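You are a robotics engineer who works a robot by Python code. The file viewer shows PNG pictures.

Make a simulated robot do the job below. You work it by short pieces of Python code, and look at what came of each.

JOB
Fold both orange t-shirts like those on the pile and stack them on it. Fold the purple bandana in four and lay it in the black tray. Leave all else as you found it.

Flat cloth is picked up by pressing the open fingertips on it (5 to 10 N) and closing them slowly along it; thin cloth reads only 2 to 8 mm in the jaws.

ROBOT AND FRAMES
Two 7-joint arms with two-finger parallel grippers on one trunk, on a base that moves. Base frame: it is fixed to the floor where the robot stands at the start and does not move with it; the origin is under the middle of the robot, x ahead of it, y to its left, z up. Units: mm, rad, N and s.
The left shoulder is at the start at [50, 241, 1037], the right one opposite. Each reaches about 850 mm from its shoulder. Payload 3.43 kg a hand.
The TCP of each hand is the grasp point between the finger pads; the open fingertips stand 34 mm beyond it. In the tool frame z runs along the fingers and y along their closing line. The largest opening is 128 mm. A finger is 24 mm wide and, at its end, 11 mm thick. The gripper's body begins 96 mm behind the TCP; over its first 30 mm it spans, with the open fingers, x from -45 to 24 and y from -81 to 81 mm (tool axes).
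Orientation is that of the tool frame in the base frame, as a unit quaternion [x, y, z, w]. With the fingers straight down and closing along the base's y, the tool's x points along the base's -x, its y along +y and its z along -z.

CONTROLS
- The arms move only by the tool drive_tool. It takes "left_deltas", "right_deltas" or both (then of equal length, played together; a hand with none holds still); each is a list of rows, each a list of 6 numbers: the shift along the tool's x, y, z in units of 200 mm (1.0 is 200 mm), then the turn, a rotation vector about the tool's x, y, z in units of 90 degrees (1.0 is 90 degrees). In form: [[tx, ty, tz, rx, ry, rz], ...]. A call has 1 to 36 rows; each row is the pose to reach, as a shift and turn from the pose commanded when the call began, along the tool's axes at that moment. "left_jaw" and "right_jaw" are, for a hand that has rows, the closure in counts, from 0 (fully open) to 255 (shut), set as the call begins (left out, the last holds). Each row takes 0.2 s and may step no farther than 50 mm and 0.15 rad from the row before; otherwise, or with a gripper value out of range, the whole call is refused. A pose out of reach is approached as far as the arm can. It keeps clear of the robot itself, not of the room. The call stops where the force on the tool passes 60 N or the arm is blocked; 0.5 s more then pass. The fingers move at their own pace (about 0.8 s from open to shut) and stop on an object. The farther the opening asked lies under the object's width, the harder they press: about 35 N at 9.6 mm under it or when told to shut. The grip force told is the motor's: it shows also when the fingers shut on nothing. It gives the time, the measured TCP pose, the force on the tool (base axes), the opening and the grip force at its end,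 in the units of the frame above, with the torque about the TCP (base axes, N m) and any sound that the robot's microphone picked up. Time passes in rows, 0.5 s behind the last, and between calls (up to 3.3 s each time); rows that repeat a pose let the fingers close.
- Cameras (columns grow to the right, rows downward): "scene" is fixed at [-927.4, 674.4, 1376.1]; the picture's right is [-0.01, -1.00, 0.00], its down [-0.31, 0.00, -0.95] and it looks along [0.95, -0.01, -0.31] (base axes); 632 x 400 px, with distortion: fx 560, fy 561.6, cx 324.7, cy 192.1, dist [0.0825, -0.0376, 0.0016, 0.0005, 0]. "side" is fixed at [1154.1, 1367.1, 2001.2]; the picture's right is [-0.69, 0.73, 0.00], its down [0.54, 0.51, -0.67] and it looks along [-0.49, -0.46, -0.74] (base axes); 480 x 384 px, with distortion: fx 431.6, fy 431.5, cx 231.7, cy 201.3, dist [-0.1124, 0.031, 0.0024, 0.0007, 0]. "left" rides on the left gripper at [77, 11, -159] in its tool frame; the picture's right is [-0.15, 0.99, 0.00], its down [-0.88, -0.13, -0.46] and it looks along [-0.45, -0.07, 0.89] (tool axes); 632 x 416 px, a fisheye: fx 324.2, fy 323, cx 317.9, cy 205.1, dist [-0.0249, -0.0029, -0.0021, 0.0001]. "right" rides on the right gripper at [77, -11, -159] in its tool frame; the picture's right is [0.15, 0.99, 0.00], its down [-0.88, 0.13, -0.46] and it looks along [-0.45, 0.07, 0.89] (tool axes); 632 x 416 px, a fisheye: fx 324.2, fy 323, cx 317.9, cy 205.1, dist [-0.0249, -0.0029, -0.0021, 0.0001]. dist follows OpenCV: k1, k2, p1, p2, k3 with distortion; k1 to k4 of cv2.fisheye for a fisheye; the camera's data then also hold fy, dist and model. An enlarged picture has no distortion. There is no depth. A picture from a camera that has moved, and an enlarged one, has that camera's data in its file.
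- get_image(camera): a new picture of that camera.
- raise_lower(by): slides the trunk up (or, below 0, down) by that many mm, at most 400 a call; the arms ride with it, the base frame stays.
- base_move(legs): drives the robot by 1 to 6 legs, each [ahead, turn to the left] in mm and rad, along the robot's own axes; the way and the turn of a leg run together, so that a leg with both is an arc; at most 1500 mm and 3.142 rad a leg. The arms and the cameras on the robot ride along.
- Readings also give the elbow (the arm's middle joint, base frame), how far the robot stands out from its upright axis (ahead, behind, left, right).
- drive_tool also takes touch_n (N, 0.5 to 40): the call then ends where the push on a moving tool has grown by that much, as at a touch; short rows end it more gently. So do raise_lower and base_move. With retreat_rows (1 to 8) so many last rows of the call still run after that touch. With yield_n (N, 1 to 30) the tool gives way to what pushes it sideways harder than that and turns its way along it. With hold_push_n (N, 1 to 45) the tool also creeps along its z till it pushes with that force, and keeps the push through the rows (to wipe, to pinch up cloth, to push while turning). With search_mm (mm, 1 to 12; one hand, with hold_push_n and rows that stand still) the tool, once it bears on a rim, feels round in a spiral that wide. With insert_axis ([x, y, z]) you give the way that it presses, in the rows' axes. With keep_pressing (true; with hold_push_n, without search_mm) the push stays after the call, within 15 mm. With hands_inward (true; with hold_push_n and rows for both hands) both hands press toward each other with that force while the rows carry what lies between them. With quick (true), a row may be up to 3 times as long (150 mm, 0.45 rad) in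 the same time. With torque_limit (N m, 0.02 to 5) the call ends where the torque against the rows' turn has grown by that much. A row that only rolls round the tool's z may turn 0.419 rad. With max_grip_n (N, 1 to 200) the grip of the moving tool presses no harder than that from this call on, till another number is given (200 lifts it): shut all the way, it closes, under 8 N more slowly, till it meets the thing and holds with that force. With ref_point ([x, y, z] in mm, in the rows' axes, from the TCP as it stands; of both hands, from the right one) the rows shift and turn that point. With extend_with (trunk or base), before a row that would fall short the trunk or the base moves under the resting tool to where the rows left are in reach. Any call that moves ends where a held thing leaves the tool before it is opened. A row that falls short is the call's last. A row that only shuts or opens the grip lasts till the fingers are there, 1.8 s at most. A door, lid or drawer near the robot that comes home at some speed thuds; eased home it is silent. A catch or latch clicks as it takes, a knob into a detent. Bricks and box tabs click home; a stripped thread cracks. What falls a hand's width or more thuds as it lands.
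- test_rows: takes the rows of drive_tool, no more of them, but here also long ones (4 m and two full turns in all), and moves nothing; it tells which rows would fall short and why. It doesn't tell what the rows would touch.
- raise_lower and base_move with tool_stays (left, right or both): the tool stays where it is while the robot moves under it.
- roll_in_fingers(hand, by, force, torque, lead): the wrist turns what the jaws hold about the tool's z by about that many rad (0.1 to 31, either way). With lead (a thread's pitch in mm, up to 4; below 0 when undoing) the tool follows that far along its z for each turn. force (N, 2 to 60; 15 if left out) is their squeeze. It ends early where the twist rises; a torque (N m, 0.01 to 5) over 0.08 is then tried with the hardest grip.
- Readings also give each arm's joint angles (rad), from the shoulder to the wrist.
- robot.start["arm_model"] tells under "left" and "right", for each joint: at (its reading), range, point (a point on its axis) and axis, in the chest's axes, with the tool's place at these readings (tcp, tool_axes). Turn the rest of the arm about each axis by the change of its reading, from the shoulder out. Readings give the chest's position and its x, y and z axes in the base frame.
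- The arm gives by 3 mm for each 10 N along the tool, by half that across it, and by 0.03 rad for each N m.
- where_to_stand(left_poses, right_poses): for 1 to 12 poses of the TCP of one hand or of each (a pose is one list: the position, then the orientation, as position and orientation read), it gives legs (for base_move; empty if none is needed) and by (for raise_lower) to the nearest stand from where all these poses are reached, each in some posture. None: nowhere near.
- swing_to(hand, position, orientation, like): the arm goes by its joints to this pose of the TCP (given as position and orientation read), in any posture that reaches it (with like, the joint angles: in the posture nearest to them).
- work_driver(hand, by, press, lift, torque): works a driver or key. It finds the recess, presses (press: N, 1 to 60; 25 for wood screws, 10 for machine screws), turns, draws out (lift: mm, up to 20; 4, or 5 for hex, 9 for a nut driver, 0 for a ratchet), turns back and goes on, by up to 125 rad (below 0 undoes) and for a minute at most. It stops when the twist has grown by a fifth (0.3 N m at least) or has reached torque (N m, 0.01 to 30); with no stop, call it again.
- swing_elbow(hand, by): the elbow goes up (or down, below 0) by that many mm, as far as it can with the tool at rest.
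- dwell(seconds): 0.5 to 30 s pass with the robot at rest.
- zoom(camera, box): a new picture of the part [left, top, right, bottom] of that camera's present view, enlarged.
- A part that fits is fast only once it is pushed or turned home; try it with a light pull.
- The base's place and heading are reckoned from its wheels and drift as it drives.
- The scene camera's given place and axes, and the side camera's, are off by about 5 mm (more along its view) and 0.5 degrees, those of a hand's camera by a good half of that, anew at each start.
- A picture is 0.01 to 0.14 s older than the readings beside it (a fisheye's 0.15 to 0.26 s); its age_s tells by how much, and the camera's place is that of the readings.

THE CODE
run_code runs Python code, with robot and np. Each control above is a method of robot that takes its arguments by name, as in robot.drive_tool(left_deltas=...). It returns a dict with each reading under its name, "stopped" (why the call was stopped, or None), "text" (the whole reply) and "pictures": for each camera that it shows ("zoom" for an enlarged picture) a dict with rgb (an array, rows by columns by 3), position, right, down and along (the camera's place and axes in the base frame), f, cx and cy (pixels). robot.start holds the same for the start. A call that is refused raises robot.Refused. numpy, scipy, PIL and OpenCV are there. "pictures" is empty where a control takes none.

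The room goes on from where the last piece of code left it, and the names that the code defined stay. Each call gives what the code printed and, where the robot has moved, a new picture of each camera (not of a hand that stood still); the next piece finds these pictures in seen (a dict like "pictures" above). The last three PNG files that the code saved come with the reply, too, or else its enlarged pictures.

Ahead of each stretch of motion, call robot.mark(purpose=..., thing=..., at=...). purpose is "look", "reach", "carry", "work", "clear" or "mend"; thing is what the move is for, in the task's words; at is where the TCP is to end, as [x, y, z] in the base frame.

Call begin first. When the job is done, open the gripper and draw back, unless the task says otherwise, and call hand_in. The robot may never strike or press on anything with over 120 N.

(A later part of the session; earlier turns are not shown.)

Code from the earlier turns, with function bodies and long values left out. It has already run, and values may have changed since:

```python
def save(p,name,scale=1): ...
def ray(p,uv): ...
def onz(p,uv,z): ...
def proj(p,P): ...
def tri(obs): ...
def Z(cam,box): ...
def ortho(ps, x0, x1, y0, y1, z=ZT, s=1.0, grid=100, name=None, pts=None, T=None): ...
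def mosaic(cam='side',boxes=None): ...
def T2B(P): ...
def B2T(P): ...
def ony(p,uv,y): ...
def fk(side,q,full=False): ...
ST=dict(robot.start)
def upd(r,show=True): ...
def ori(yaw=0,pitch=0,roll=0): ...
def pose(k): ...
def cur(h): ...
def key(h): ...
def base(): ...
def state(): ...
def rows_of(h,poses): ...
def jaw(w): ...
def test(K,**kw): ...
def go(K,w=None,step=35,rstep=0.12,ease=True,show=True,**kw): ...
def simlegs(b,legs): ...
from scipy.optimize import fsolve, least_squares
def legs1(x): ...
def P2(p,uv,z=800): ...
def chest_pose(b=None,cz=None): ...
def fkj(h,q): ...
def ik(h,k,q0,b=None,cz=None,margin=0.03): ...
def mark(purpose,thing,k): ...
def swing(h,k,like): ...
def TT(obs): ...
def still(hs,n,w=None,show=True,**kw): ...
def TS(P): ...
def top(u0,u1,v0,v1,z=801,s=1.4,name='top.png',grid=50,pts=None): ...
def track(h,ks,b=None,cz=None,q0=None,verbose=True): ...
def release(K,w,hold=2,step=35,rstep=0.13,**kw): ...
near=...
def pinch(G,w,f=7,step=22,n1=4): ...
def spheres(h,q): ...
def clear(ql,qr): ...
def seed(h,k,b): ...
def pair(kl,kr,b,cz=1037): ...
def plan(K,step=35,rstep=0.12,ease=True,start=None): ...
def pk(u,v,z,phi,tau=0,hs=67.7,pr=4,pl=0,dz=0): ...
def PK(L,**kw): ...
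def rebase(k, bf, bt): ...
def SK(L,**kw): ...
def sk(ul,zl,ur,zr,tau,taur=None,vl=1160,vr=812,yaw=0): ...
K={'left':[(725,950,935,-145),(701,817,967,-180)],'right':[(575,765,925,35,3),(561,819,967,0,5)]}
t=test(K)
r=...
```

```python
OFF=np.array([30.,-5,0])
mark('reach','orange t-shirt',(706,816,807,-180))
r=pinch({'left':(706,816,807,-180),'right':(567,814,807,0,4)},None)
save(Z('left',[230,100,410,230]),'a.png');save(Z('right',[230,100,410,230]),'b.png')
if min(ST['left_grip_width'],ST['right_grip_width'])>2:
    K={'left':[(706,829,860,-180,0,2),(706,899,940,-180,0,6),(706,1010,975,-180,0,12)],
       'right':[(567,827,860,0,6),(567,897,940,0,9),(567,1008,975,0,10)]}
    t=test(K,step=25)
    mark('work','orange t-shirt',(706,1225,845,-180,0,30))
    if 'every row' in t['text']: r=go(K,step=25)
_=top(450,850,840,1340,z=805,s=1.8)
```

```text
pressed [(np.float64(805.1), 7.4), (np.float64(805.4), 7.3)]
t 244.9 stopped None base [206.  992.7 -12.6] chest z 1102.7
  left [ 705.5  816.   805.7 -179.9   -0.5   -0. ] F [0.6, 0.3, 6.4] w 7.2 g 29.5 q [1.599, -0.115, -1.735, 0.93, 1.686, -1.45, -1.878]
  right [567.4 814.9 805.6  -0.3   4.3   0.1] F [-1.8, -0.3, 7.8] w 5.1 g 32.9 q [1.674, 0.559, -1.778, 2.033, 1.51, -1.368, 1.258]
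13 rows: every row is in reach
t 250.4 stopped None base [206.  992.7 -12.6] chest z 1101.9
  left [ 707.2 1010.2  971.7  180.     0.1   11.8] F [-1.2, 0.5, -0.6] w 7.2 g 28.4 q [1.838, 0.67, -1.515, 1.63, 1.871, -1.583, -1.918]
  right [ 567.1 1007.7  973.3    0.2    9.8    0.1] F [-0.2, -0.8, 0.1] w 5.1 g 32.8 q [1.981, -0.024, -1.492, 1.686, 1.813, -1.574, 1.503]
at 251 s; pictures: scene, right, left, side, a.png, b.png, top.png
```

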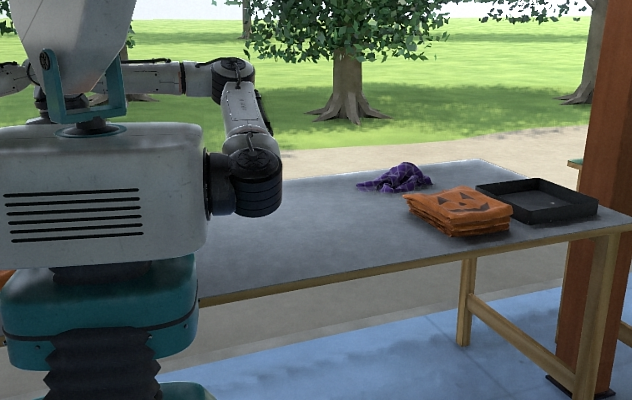

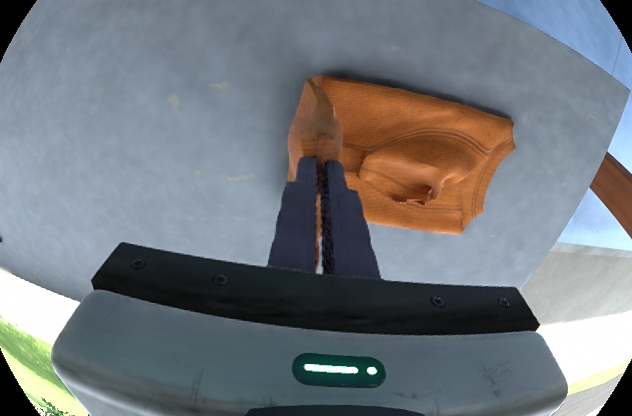

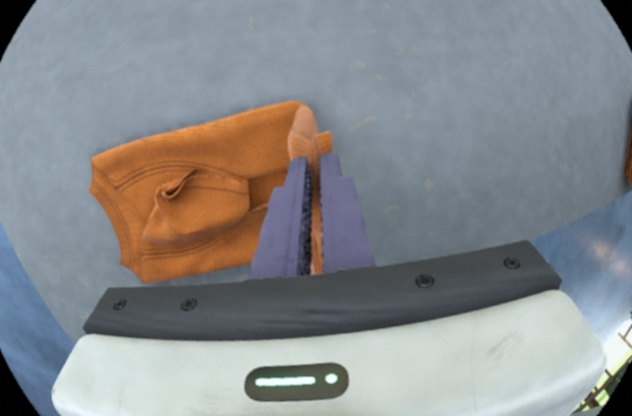

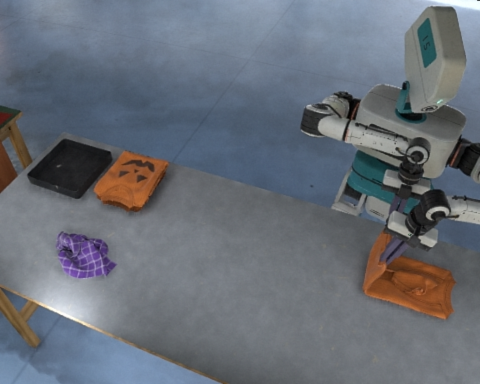

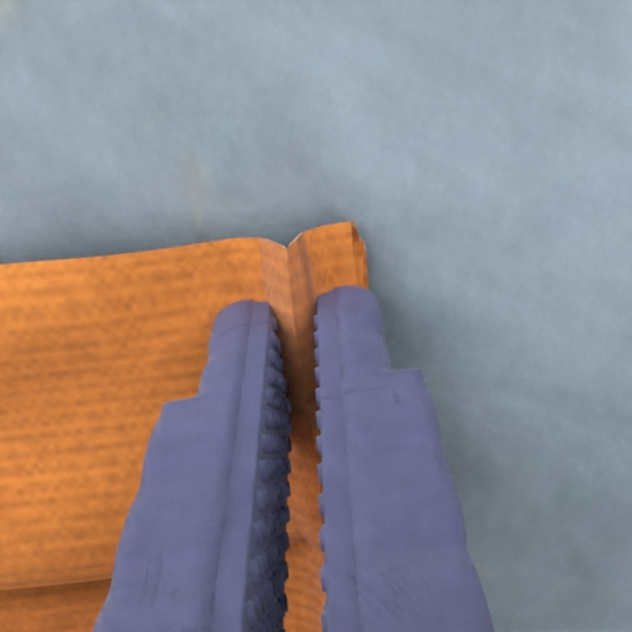

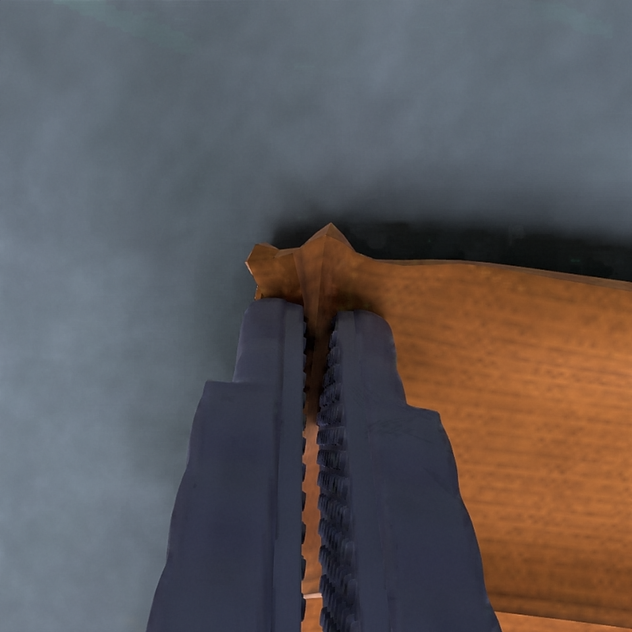

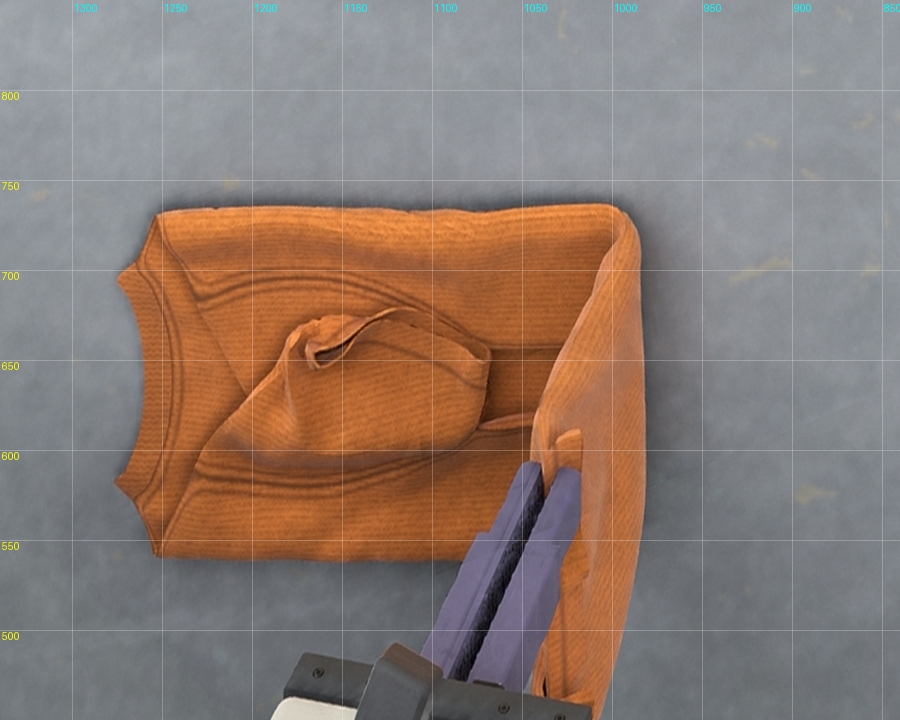

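```python
r=upd(robot.base_move(legs=[[0,0.47]],tool_stays='both'))
for rr in (-12,-6,0):
    K={'left':[(706,1105,958,-180,0,20),(706,1178,900,-180,0,28),(706,1214,845,-180,0,33)],
       'right':[(567,1103,958,0,10),(567,1176,900,0,10,rr/2),(567,1213,843,0,10,rr)]}
    t=test(K,step=25)
    if 'every row' in t['text']: break
if 'every row' in t['text'] and not r['stopped']:
    r=go(K,step=25)
    _=top(450,850,840,1340,z=812,s=1.8);near('right',630,1140,z=812,R=160,s=2);near('left',630,1140,z=812,R=160,s=2)
```

```text
t 255.6 stopped None base [207.9 993.5  14.9] chest z 1102.2
  left [ 706.9 1016.6  972.  -179.1    0.2   11.7] F [-1.9, -0.3, -0.6] w 7.2 g 29.6 q [1.812, -0.075, -1.485, 0.977, 1.874, -1.609, -2.292]
  right [ 566.4 1012.2  972.7    1.2    9.9    0. ] F [1.1, -0.8, 0.4] w 5.1 g 32.9 q [2.032, 0.466, -1.546, 2.08, 1.878, -1.616, 1.855]
13 rows: right hand would fall short: row 12, 13 (row 12: the arm would meet the robot's body; short by 17.0 mm and 0.035 rad; no clear posture reaches the last pose from here; it does with the tool turned by [0.105, 0.244, 0.0] rad about the base axes; with extend_with the robot looks for a place from which the rows are in reach)
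13 rows: every row is in reach
t 258.5 stopped None base [207.9 993.5  14.9] chest z 1105.8
  left [ 706.  1214.2  844.7  179.9    0.    32.8] F [-1.7, -0.5, 0.3] w 6.6 g 28.0 q [1.393, 0.545, -1.365, 1.176, 1.929, -1.422, -2.817]
  right [ 567.1 1212.7  843.3    0.    10.1   -5.9] F [-0.7, 0.3, 0.6] w 5.1 g 33.3 q [1.777, -0.288, -1.78, 1.29, 1.689, -1.513, 1.817]
at 264 s; pictures: scene, right, left, side, top.png, right_o.png, left_o.png
```

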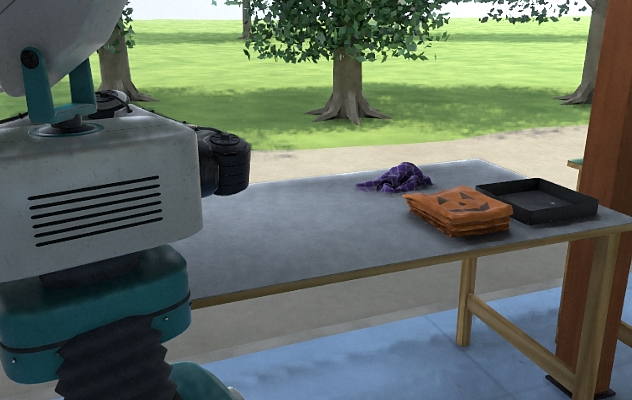

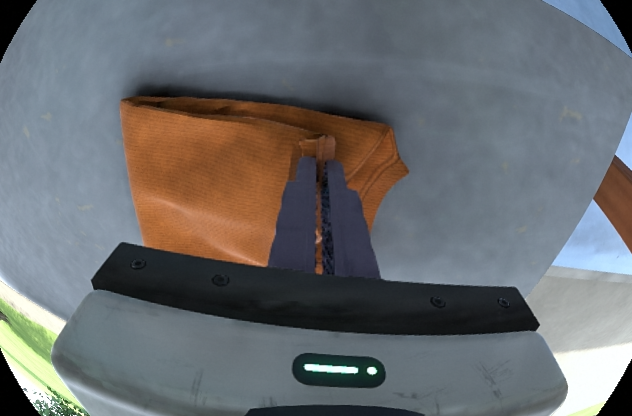

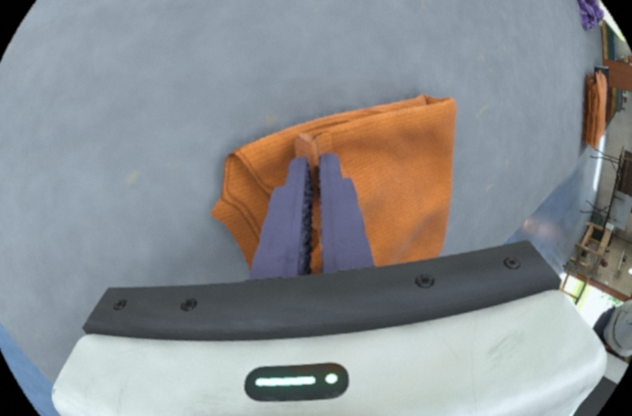

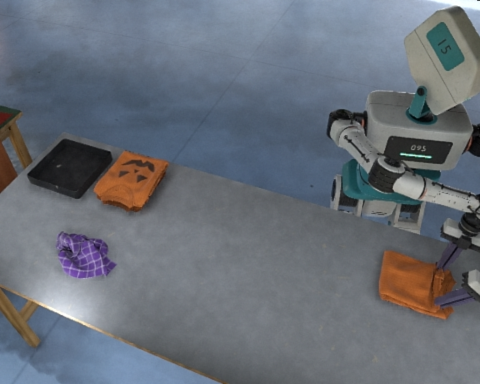

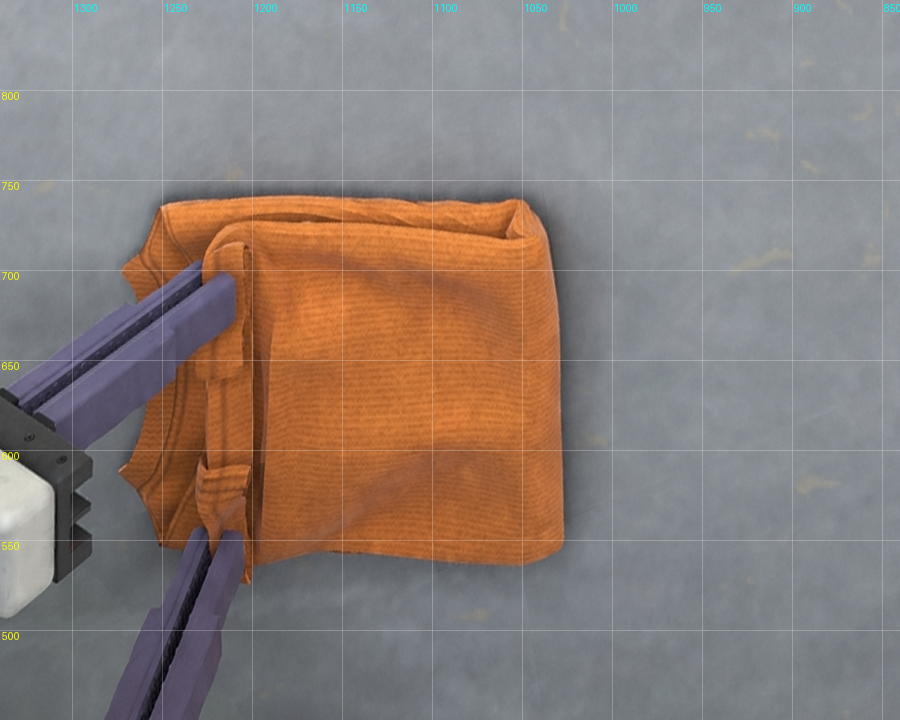

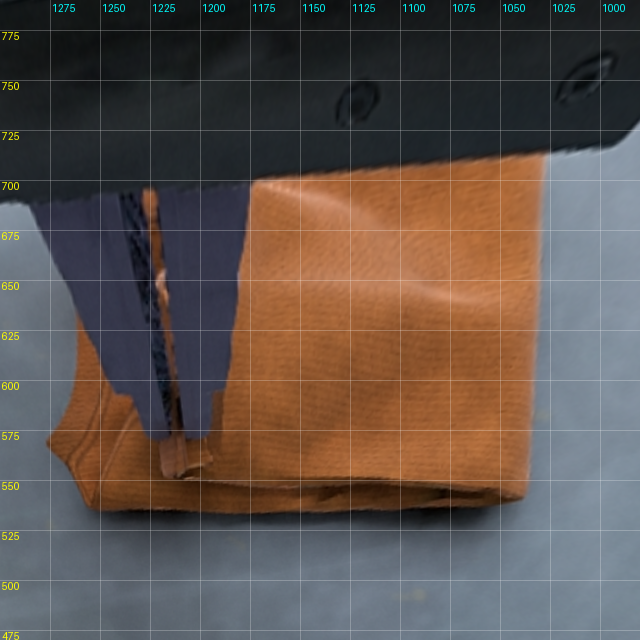

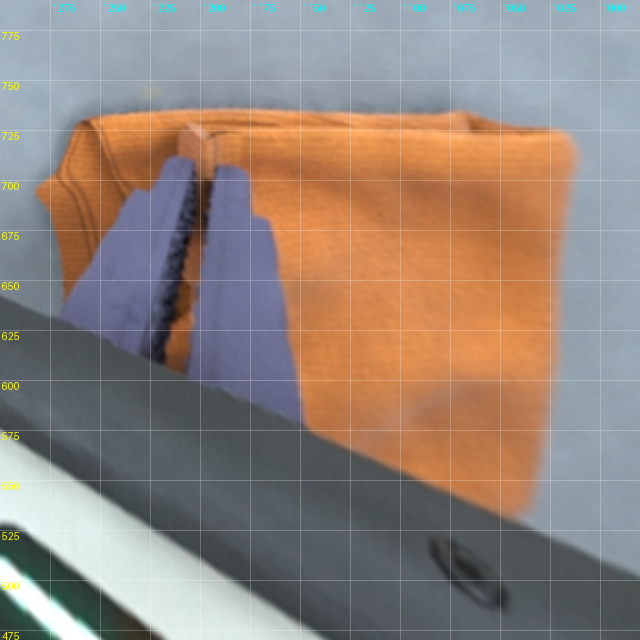

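```python
K={'left':[(706,1236,851,-180,0,30),(704,1232,888,-180,0,15),(700,1175,880,-180,0,0)],'right':[(567,1232,851,0,8,2),(572,1230,888,0,11,8),(582,1175,880,0,13,12)]}
t=test(K,step=22)
mark('clear','orange t-shirt',K['left'][-1])
if 'every row' in t['text']:
    r=release(K,28,hold=3,step=22)
    _=top(450,850,840,1340,z=815,s=1.8);save(Z('right',[180,50,480,260]),'a.png');save(Z('left',[150,50,450,260]),'b.png')
```

```text
9 rows: every row is in reach
t 267.7 stopped None base [207.9 993.5  14.9] chest z 1100.5
  left [ 699.3 1175.1  880.3 -179.9    0.     0.1] F [-0.3, 1.5, -0.2] w 27.6 g 0.1 q [1.691, 0.251, -1.597, 1.281, 1.682, -1.606, -2.367]
  right [ 582.  1175.2  880.5   -0.1   12.8   12. ] F [-1.1, -0.7, 0.2] w 27.9 g 0.0 q [1.859, 0.106, -1.717, 1.815, 1.534, -1.281, 1.969]
at 268 s; pictures: scene, right, left, side, top.png, a.png, b.png
```

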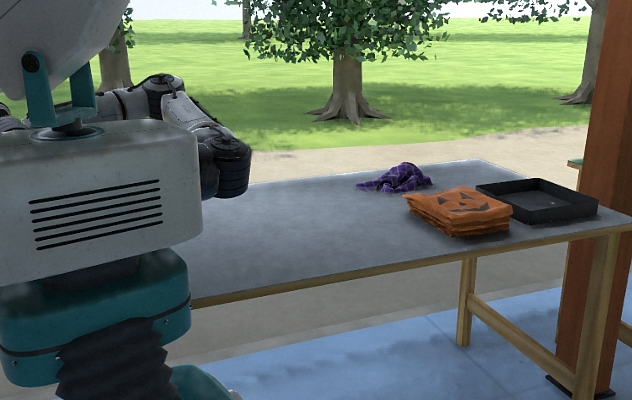

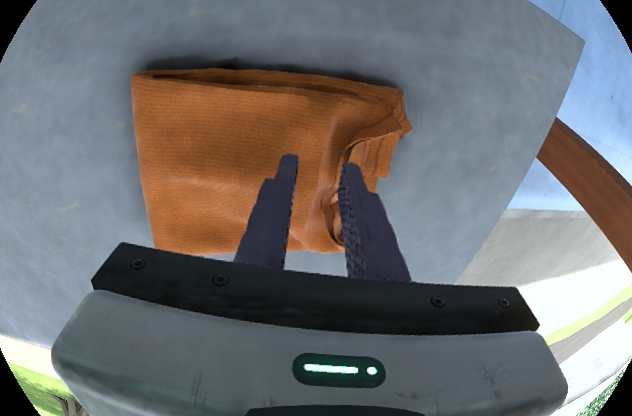

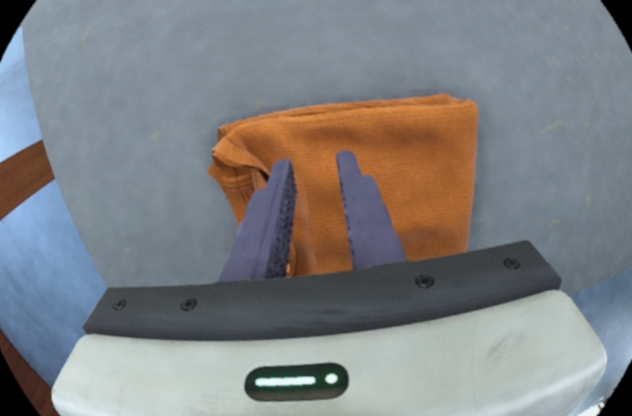

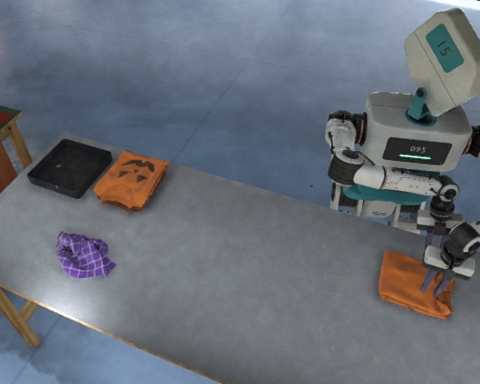

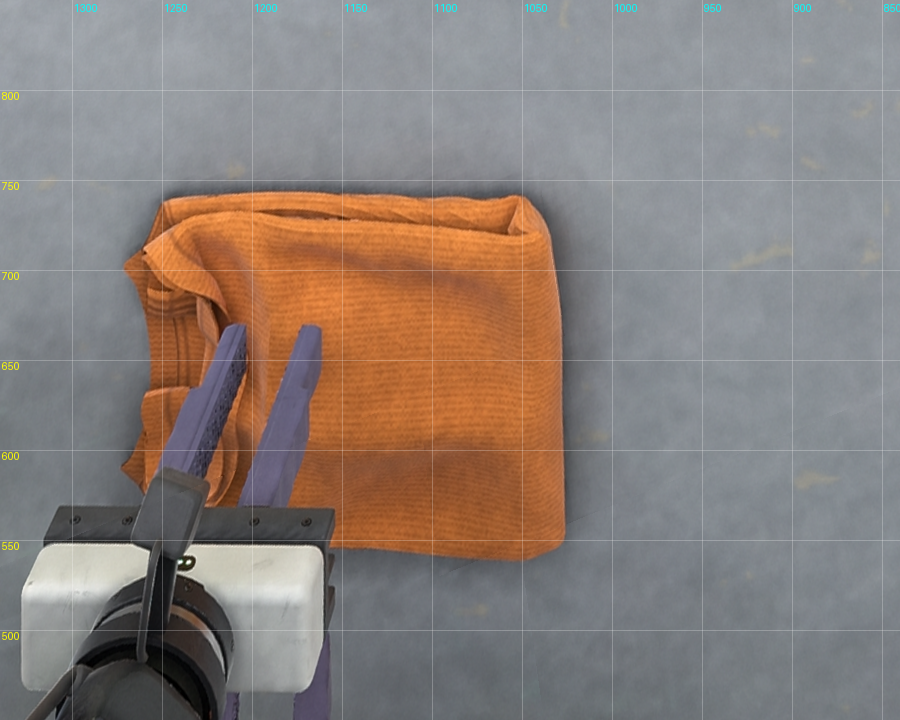

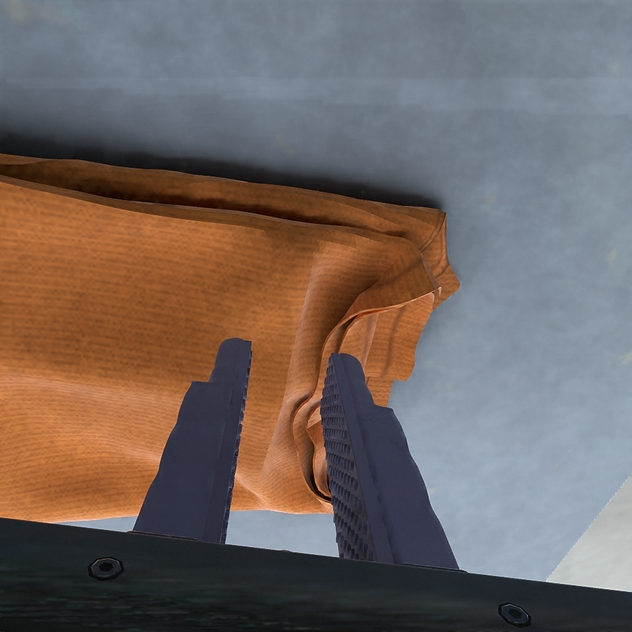

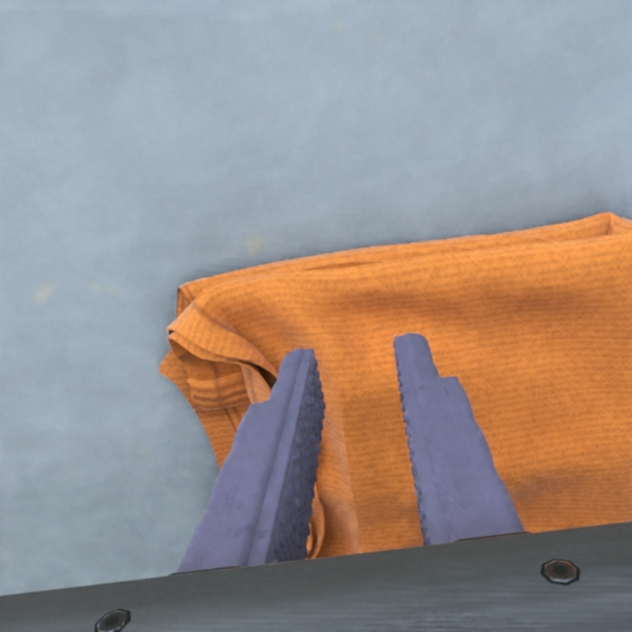

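```python
K={'left':[(694,1178,850,-180,0,0),(693,1186,831,-180,0,0),(693,1228,827,-180,0,0),(693,1270,822,-180,0,0),(693,1260,870,-180,0,0),(698,1160,880,-180,0,-6),(702,1047,852,-180,0,-10)],
   'right':[(589,1178,850,0,15,14),(590,1186,831,0,15,15),(590,1228,827,0,15,17),(590,1270,823,0,15,20),(590,1260,870,0,15,20),(578,1160,880,0,10,15),(567,1049,852,0,4,10)]}
t=test(K,step=25)
mark('work','orange t-shirt',(693,1270,822,-180))
if 'every row' in t['text']:
    r=go(K,w=0,step=25)
    _=top(450,850,840,1340,z=815,s=1.8);near('right',630,1140,z=813,R=160,s=2);near('left',630,1140,z=813,R=160,s=2)
```

```text
18 rows: every row is in reach
t 271.8 stopped None base [207.9 993.5  14.9] chest z 1102.4
  left [ 702.3 1046.7  851.7 -179.7    0.2  -10. ] F [-0.1, 0.7, 0.2] w 0.0 g 23.9 q [1.66, -0.243, -1.665, 0.923, 1.604, -1.67, -2.239]
  right [ 567.2 1049.1  851.5    0.2    4.1   10.1] F [-1.2, 0.8, 0.9] w 0.0 g 18.8 q [1.806, 0.508, -1.758, 2.142, 1.585, -1.255, 1.883]
at 272 s; pictures: scene, right, left, side, top.png, right_o.png, left_o.png
```

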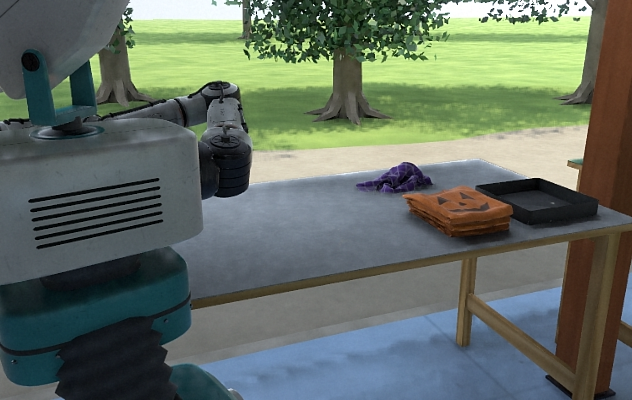

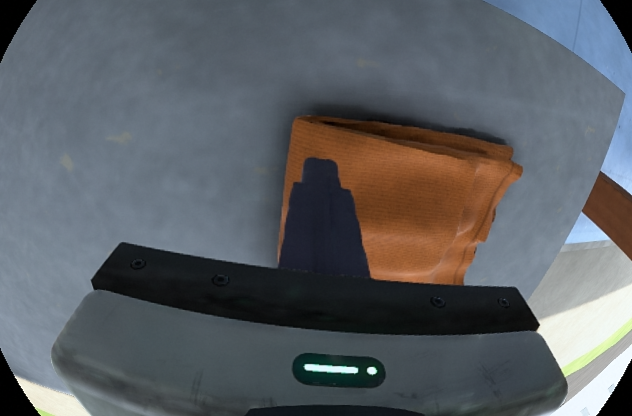

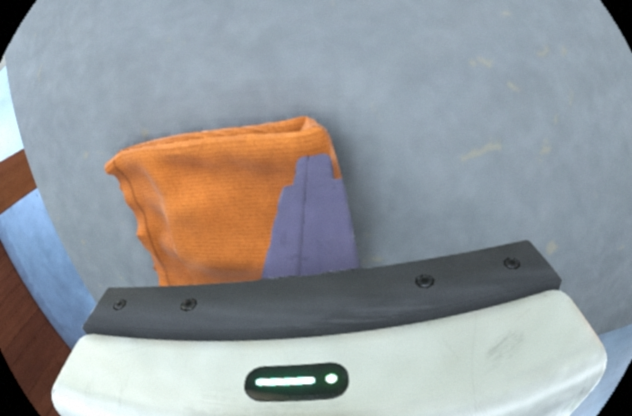

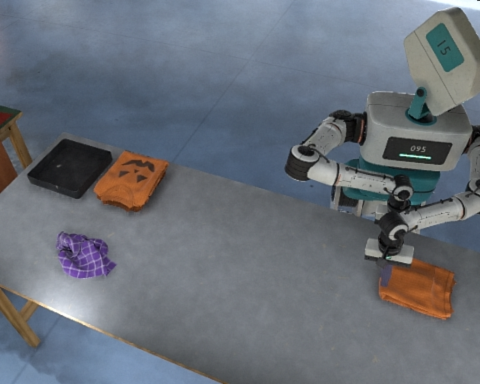

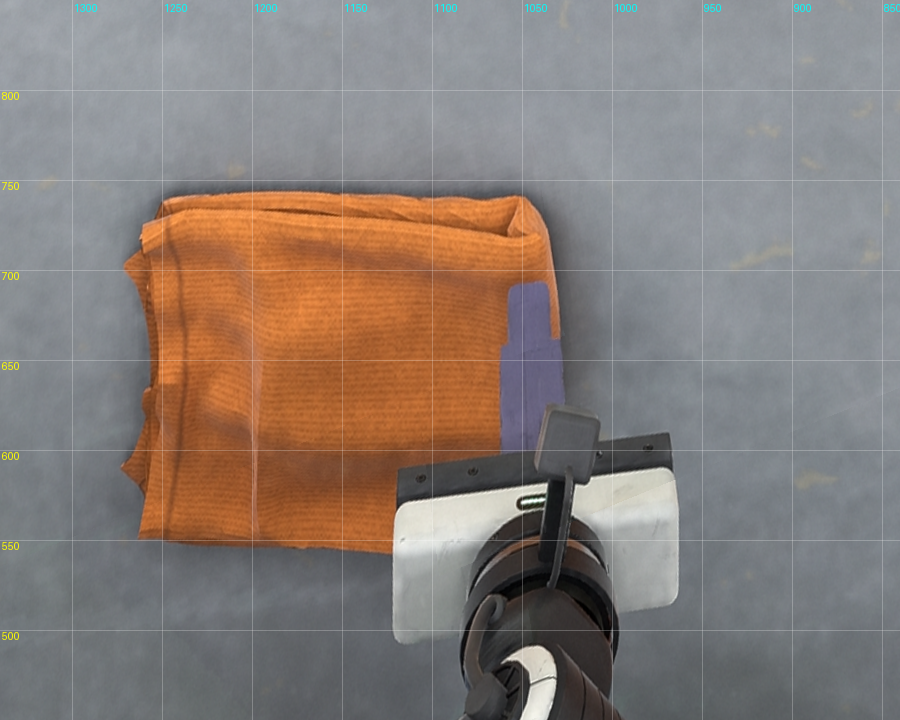

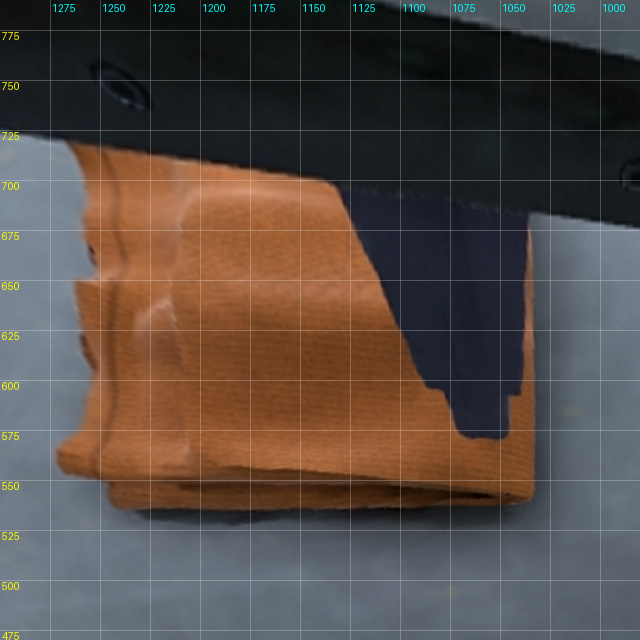

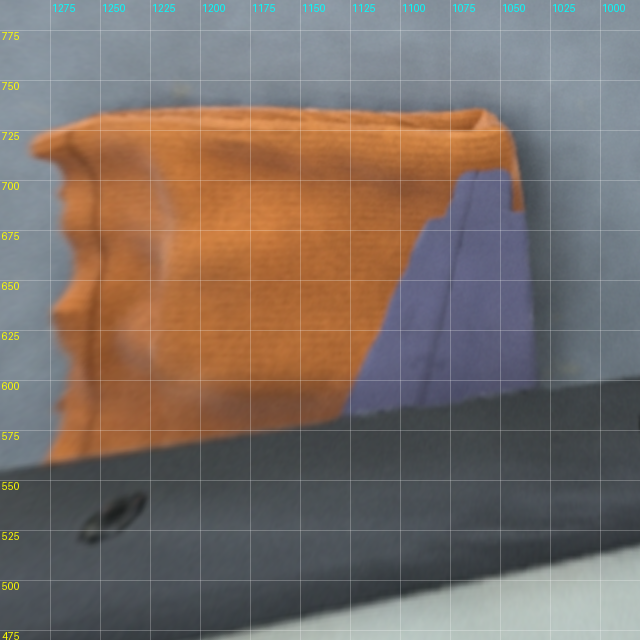

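```python
mark('reach','orange t-shirt',(702,1056,808,-178,0,-10))
r=go({'left':[(702,1055,842,-178,0,-10)],'right':[(567,1049,842,2,4,10)]},w=42,step=6,show=False)
r=pinch({'left':(702,1056,808,-178,0,-10),'right':(567,1050,808,2,4,10)},42,step=15)
save(Z('left',[200,90,420,240]),'a.png');save(Z('right',[220,90,440,240]),'b.png')
if min(ST['left_grip_width'],ST['right_grip_width'])>5:
    K=PK([(634,1057,860,2,-10),(633,1070,1005,2,-3)],pr=5)
    t=test(K,step=25)
    mark('carry','orange t-shirt',(515,130,880,-90,0,60))
    if 'every row' in t['text']:
        r=go(K,step=25,show=False)
        r=upd(robot.raise_lower(by=85))
save(Z('side',[330,140,480,300]),'c.png',1.5)
```

```text
pressed [(np.float64(805.7), 7.6), (np.float64(806.3), 6.0)]
t 278.8 stopped None base [207.9 993.5  14.9] chest z 1101.7
  left [ 702.  1057.3  807.3 -177.8   -0.1  -10.5] F [0.1, 1.3, 8.3] w 9.3 g 25.4 q [1.592, -0.223, -1.726, 0.939, 1.576, -1.602, -2.203]
  right [ 567.1 1050.7  809.7    2.     3.7   10.1] F [-0.1, 1.7, 6.8] w 6.3 g 32.8 q [1.719, 0.496, -1.815, 2.124, 1.477, -1.203, 1.861]
10 rows: every row is in reach
t 283.3 stopped None base [207.9 993.5  14.9] chest z 1187.1
  left [ 700.6 1073.6 1085.5 -177.9    0.    -2.8] F [-0.3, -0.3, -1.3] w 7.8 g 27.8 q [1.885, -0.113, -1.482, 0.922, 1.759, -1.834, -2.299]
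  right [ 565.3 1068.3 1086.4    2.4    4.8    2.8] F [0.0, -0.7, 0.5] w 6.3 g 31.4 q [2.061, 0.333, -1.536, 1.845, 1.977, -1.595, 1.745]
at 284 s; pictures: scene, right, left, side, a.png, b.png, c.png
```

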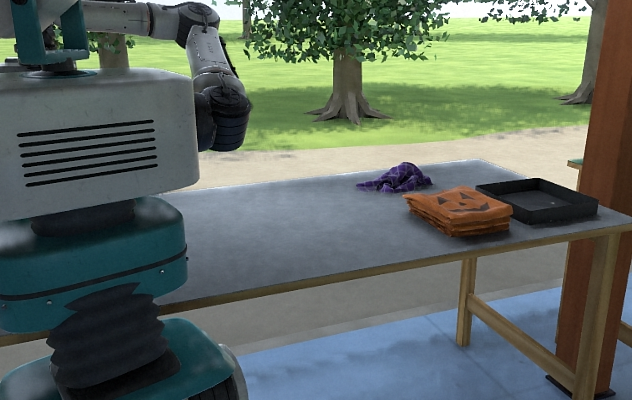

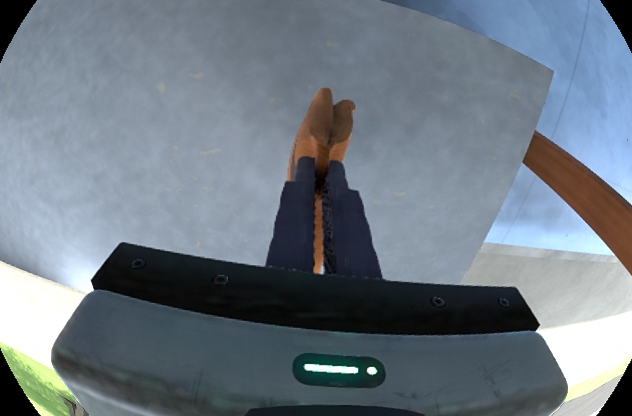

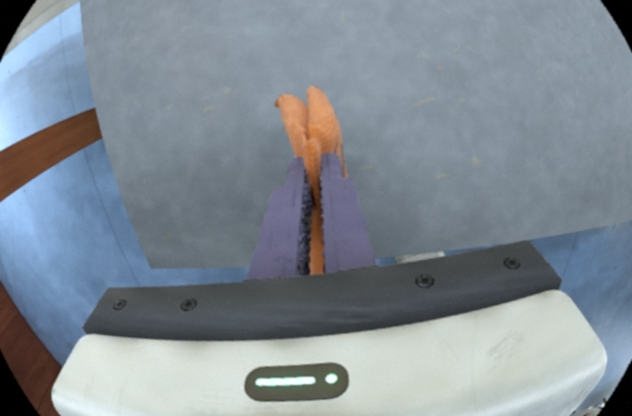

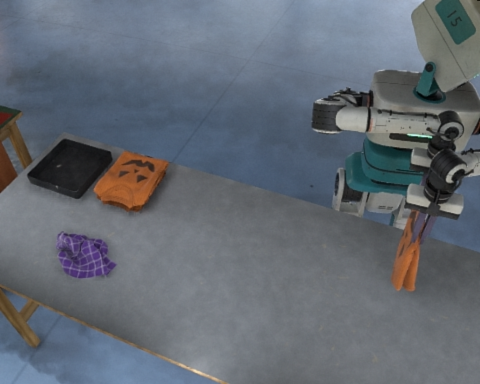

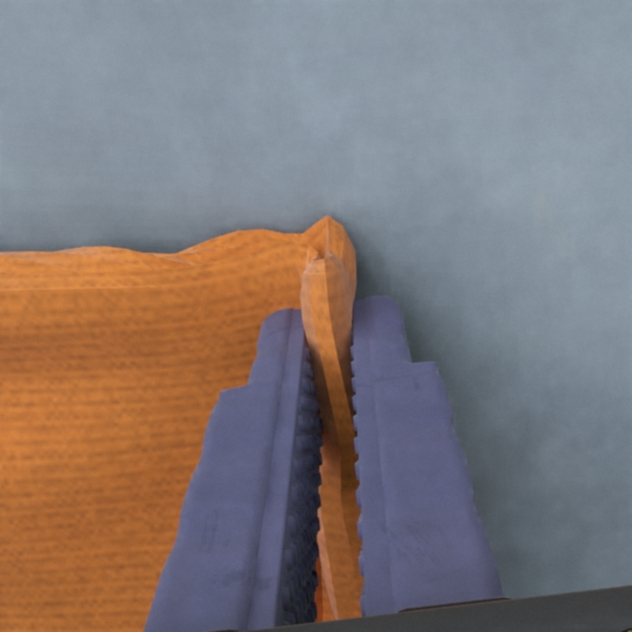

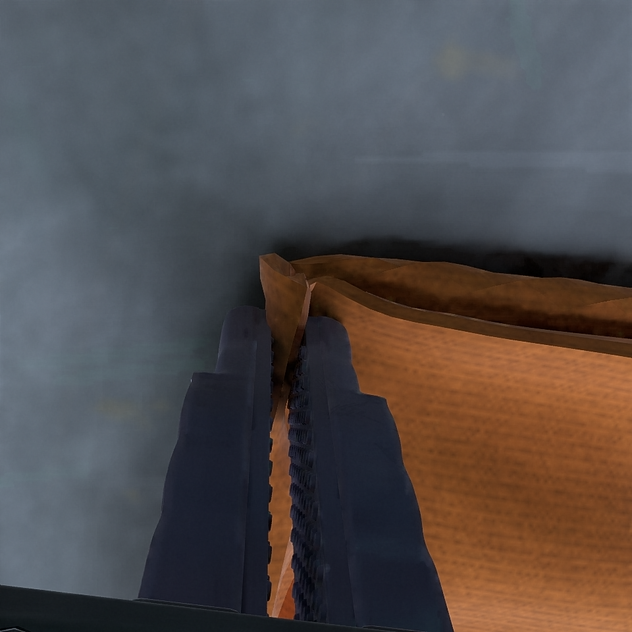

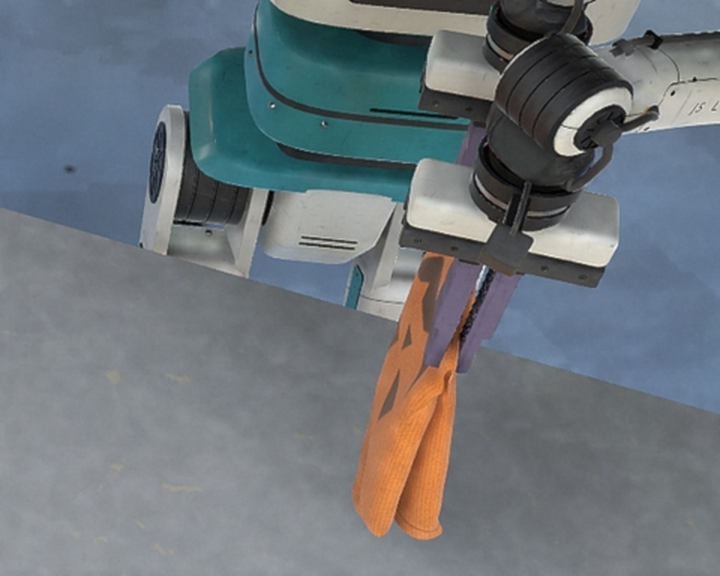

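```python
kf=rebase((705,88,1142,90,52),(78,402,-36),base());print(np.round(kf))
K=PK([(645,1085,1100,28,8),(712,1160,1122,85,30),kf],pr=4)
t=test(K,step=28,rstep=0.1)
b0=base()
def legs2(x): return [[x[0],0],[0,np.radians(-90-b0[2])],[x[1],0],[60*np.radians(54),np.radians(54)]]
x=fsolve(lambda x:simlegs(b0,legs2(x))[-1,:2]-[80,400],[-150,500]);L=[[float(a),float(b)] for a,b in legs2(x)];print(L)
if 'every row' in t['text']:
    r=go(K,step=28,rstep=0.1)
    if not r['stopped']: r=upd(robot.base_move(legs=L))
    save(Z('side',[70,100,220,250]),'a.png',1.5)
    near('left',620,70,z=850,R=170,s=2,grid=50);near('right',620,70,z=850,R=170,s=2,grid=50)
```

```text
[ 847. 1282. 1142.  141.   52.]
28 rows: every row is in reach
[[-158.001240161021, 0.0], [0.0, -1.8312771838760873], [504.23315630963526, 0.0], [56.548667764616276, 0.9424777960769379]]
t 290.5 stopped None base [207.9 993.5  14.9] chest z 1186.8
  left [ 795.3 1323.8 1142.   -39.3   -0.    51.8] F [2.7, 1.0, -0.6] w 7.2 g 29.8 q [1.939, 0.276, -1.705, 1.41, 1.026, -1.723, 0.082]
  right [ 898.9 1239.1 1143.9  141.     3.8  -52. ] F [-1.0, -3.2, 1.8] w 6.0 g 30.6 q [1.773, 0.166, -1.504, 0.965, 1.545, -0.867, -1.316]
t 301.8 stopped None base [ 68.7 398.6 -35.3] chest z 1186.8
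  left [ 701.7  159.7 1141.9  -89.2    0.    51.8] F [2.2, -0.8, -0.2] w 7.2 g 29.8 q [1.937, 0.276, -1.702, 1.408, 1.021, -1.724, 0.084]
  right [ 703.3   26.  1144.4   91.1    3.8  -52.3] F [-2.0, -0.4, 1.6] w 6.0 g 30.9 q [1.768, 0.171, -1.501, 0.976, 1.532, -0.86, -1.309]
at 303 s; pictures: scene, right, left, side, a.png, left_o.png, right_o.png
```

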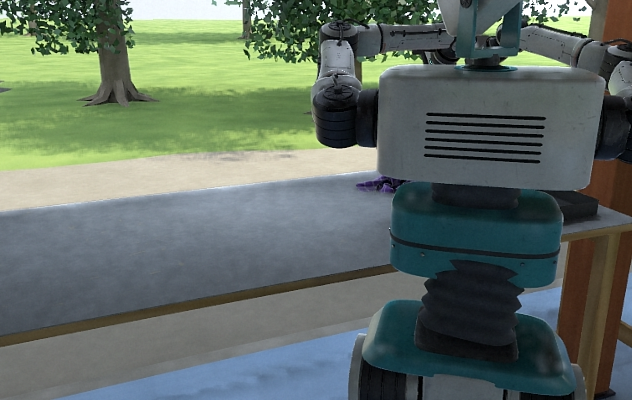

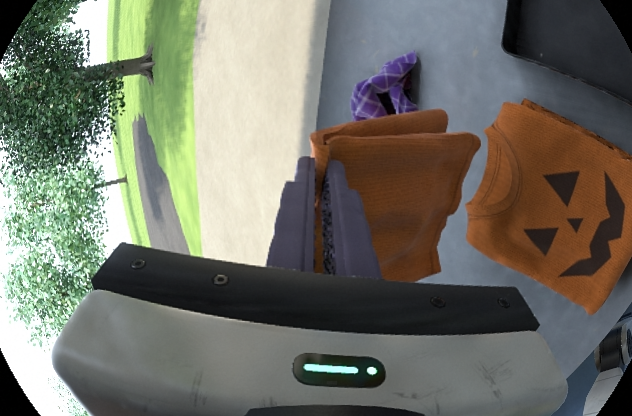

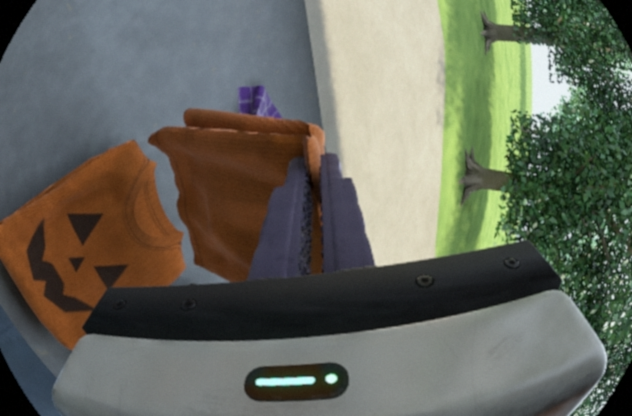

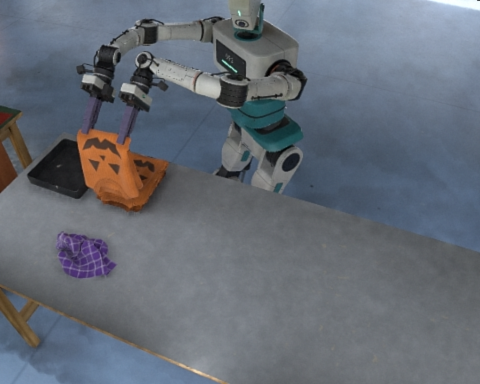

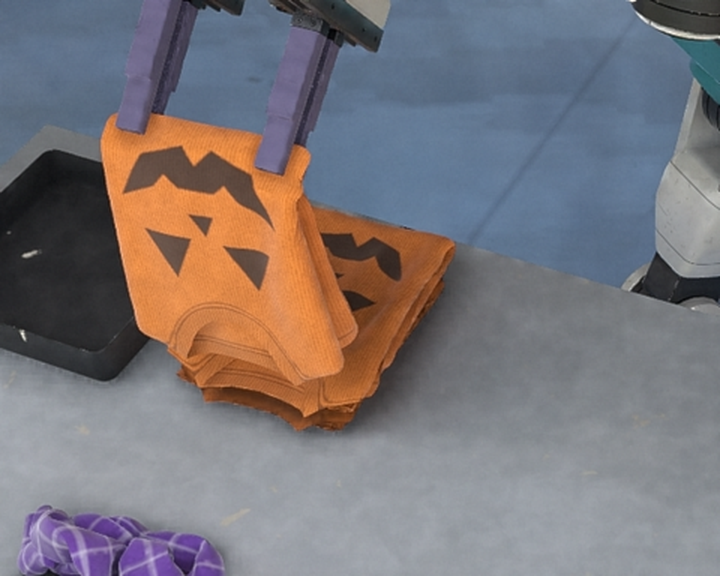

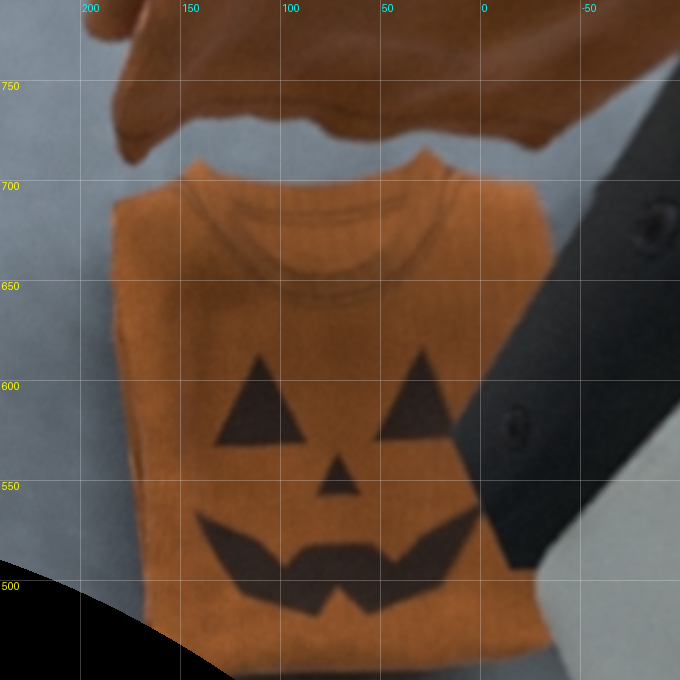

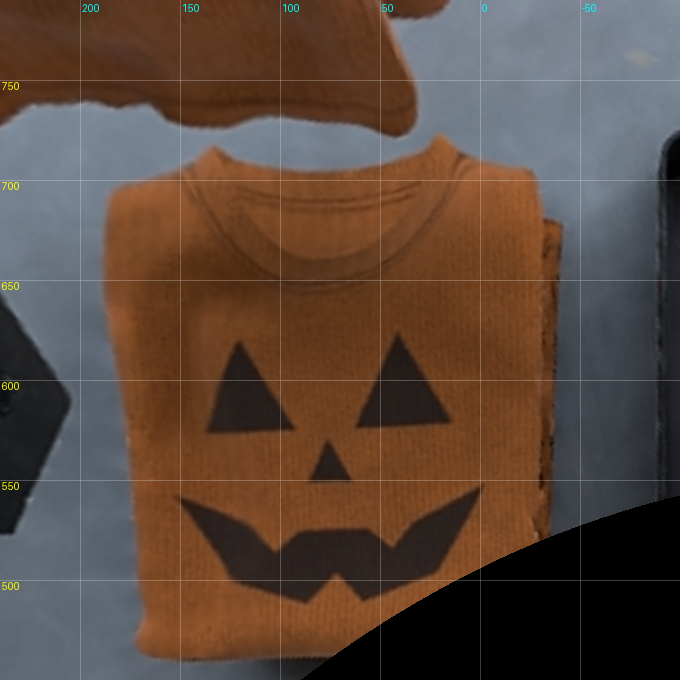

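```python
Lc,Rc_=seen['left'],seen['right']
def tri_o(pl,pr,z=850):
    return TT([(Lc,proj(Lc,T2B([pl[0],pl[1],z]))[0]),(Rc_,proj(Rc_,T2B([pr[0],pr[1],z]))[0])])
def px(u,v): return (790-v/2,240-u/2)
for n,a_,b_ in [('collarL',(199,159),(213,146)),('collarR',(426,147),(439,135)),('eyeL',(259,353),(238,341)),('eyeR',(423,347),(398,332)),('nose',(338,452),(328,439)),('mouthL',(194,511),(174,495)),('mouthR',(481,502),(484,485)),('mouth c',(338,586),(337,573)),('shoulderL',(114,203),(113,190)),('shoulderR',(533,185),(535,171))]:
    print(n,tri_o(px(*a_),px(*b_)))
print('hemL',TT([(Lc,(150,140)),(Rc_,(439,270))]),'hemR',TT([(Lc,(196,263)),(Rc_,(480,142))]))
```

```text
collarL (array([717.5, 137.9, 839.7]), array([3.1, 3.1]))
collarR (array([722.9,  22.1, 841.2]), array([2.8, 2.8]))
eyeL (array([614.5, 114.5, 864.3]), array([2.9, 2.9]))
eyeR (array([617.6,  36.6, 867.3]), array([3.6, 3.6]))
nose (array([567.1,  73.6, 857.1]), array([3.2, 3.2]))
mouthL (array([539.1, 146. , 863.9]), array([3.9, 3.9]))
mouthR (array([543.2,  -1.6, 848.1]), array([4.2, 4.2]))
mouth c (array([500.3,  71.4, 850.8]), array([3.2, 3.2]))
shoulderL (array([691.6, 182.9, 850.3]), array([3.1, 3.1]))
shoulderR (array([701.1, -27.5, 849.6]), array([3.3, 3.3]))
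hemL (array([679.2, 187.1, 943.8]), array([2.3, 2.3])) hemR (array([689.6,  18.8, 929.1]), array([2., 2.]))
at 303 s; pictures: none, as the robot has not moved
```

```python
OFF=np.array([45.,-10,0])
dr=[(735,82,1105,92,56),(728,80,1062,92,57),(693,78,1037,92,57),(650,77,1019,92,57),(595,75,986,92,58)]
rest=[(540,73,932,92,58),(497,71,888,92,57)]
t=test(PK(dr+rest+[(489,71,885,92,56),(465,71,892,92,49),(443,71,907,92,38),(430,90,960,85,15)]),step=20)
if 'every row' in t['text']:
    r=go(PK(dr),step=18,rstep=0.08)
    save(Z('side',[80,115,190,225]),'a.png',1.5);save(Z('right',[260,50,520,250]),'b.png');save(Z('left',[120,50,380,250]),'c.png')
```

```text
29 rows: every row is in reach
t 306.4 stopped None base [ 68.8 398.6 -35.3] chest z 1187.1
  left [592.5 142.3 986.5 -88.    0.1  57.9] F [2.6, -0.5, 0.2] w 7.2 g 29.4 q [1.766, 0.033, -1.963, 1.616, 0.949, -1.805, 0.654]
  right [597.5   7.9 986.2  92.    4.2 -58.1] F [-2.5, -0.4, 2.1] w 6.0 g 31.4 q [1.464, 0.627, -1.611, 1.655, 0.911, -0.564, -0.806]
at 307 s; pictures: scene, right, left, side, a.png, b.png, c.png
```

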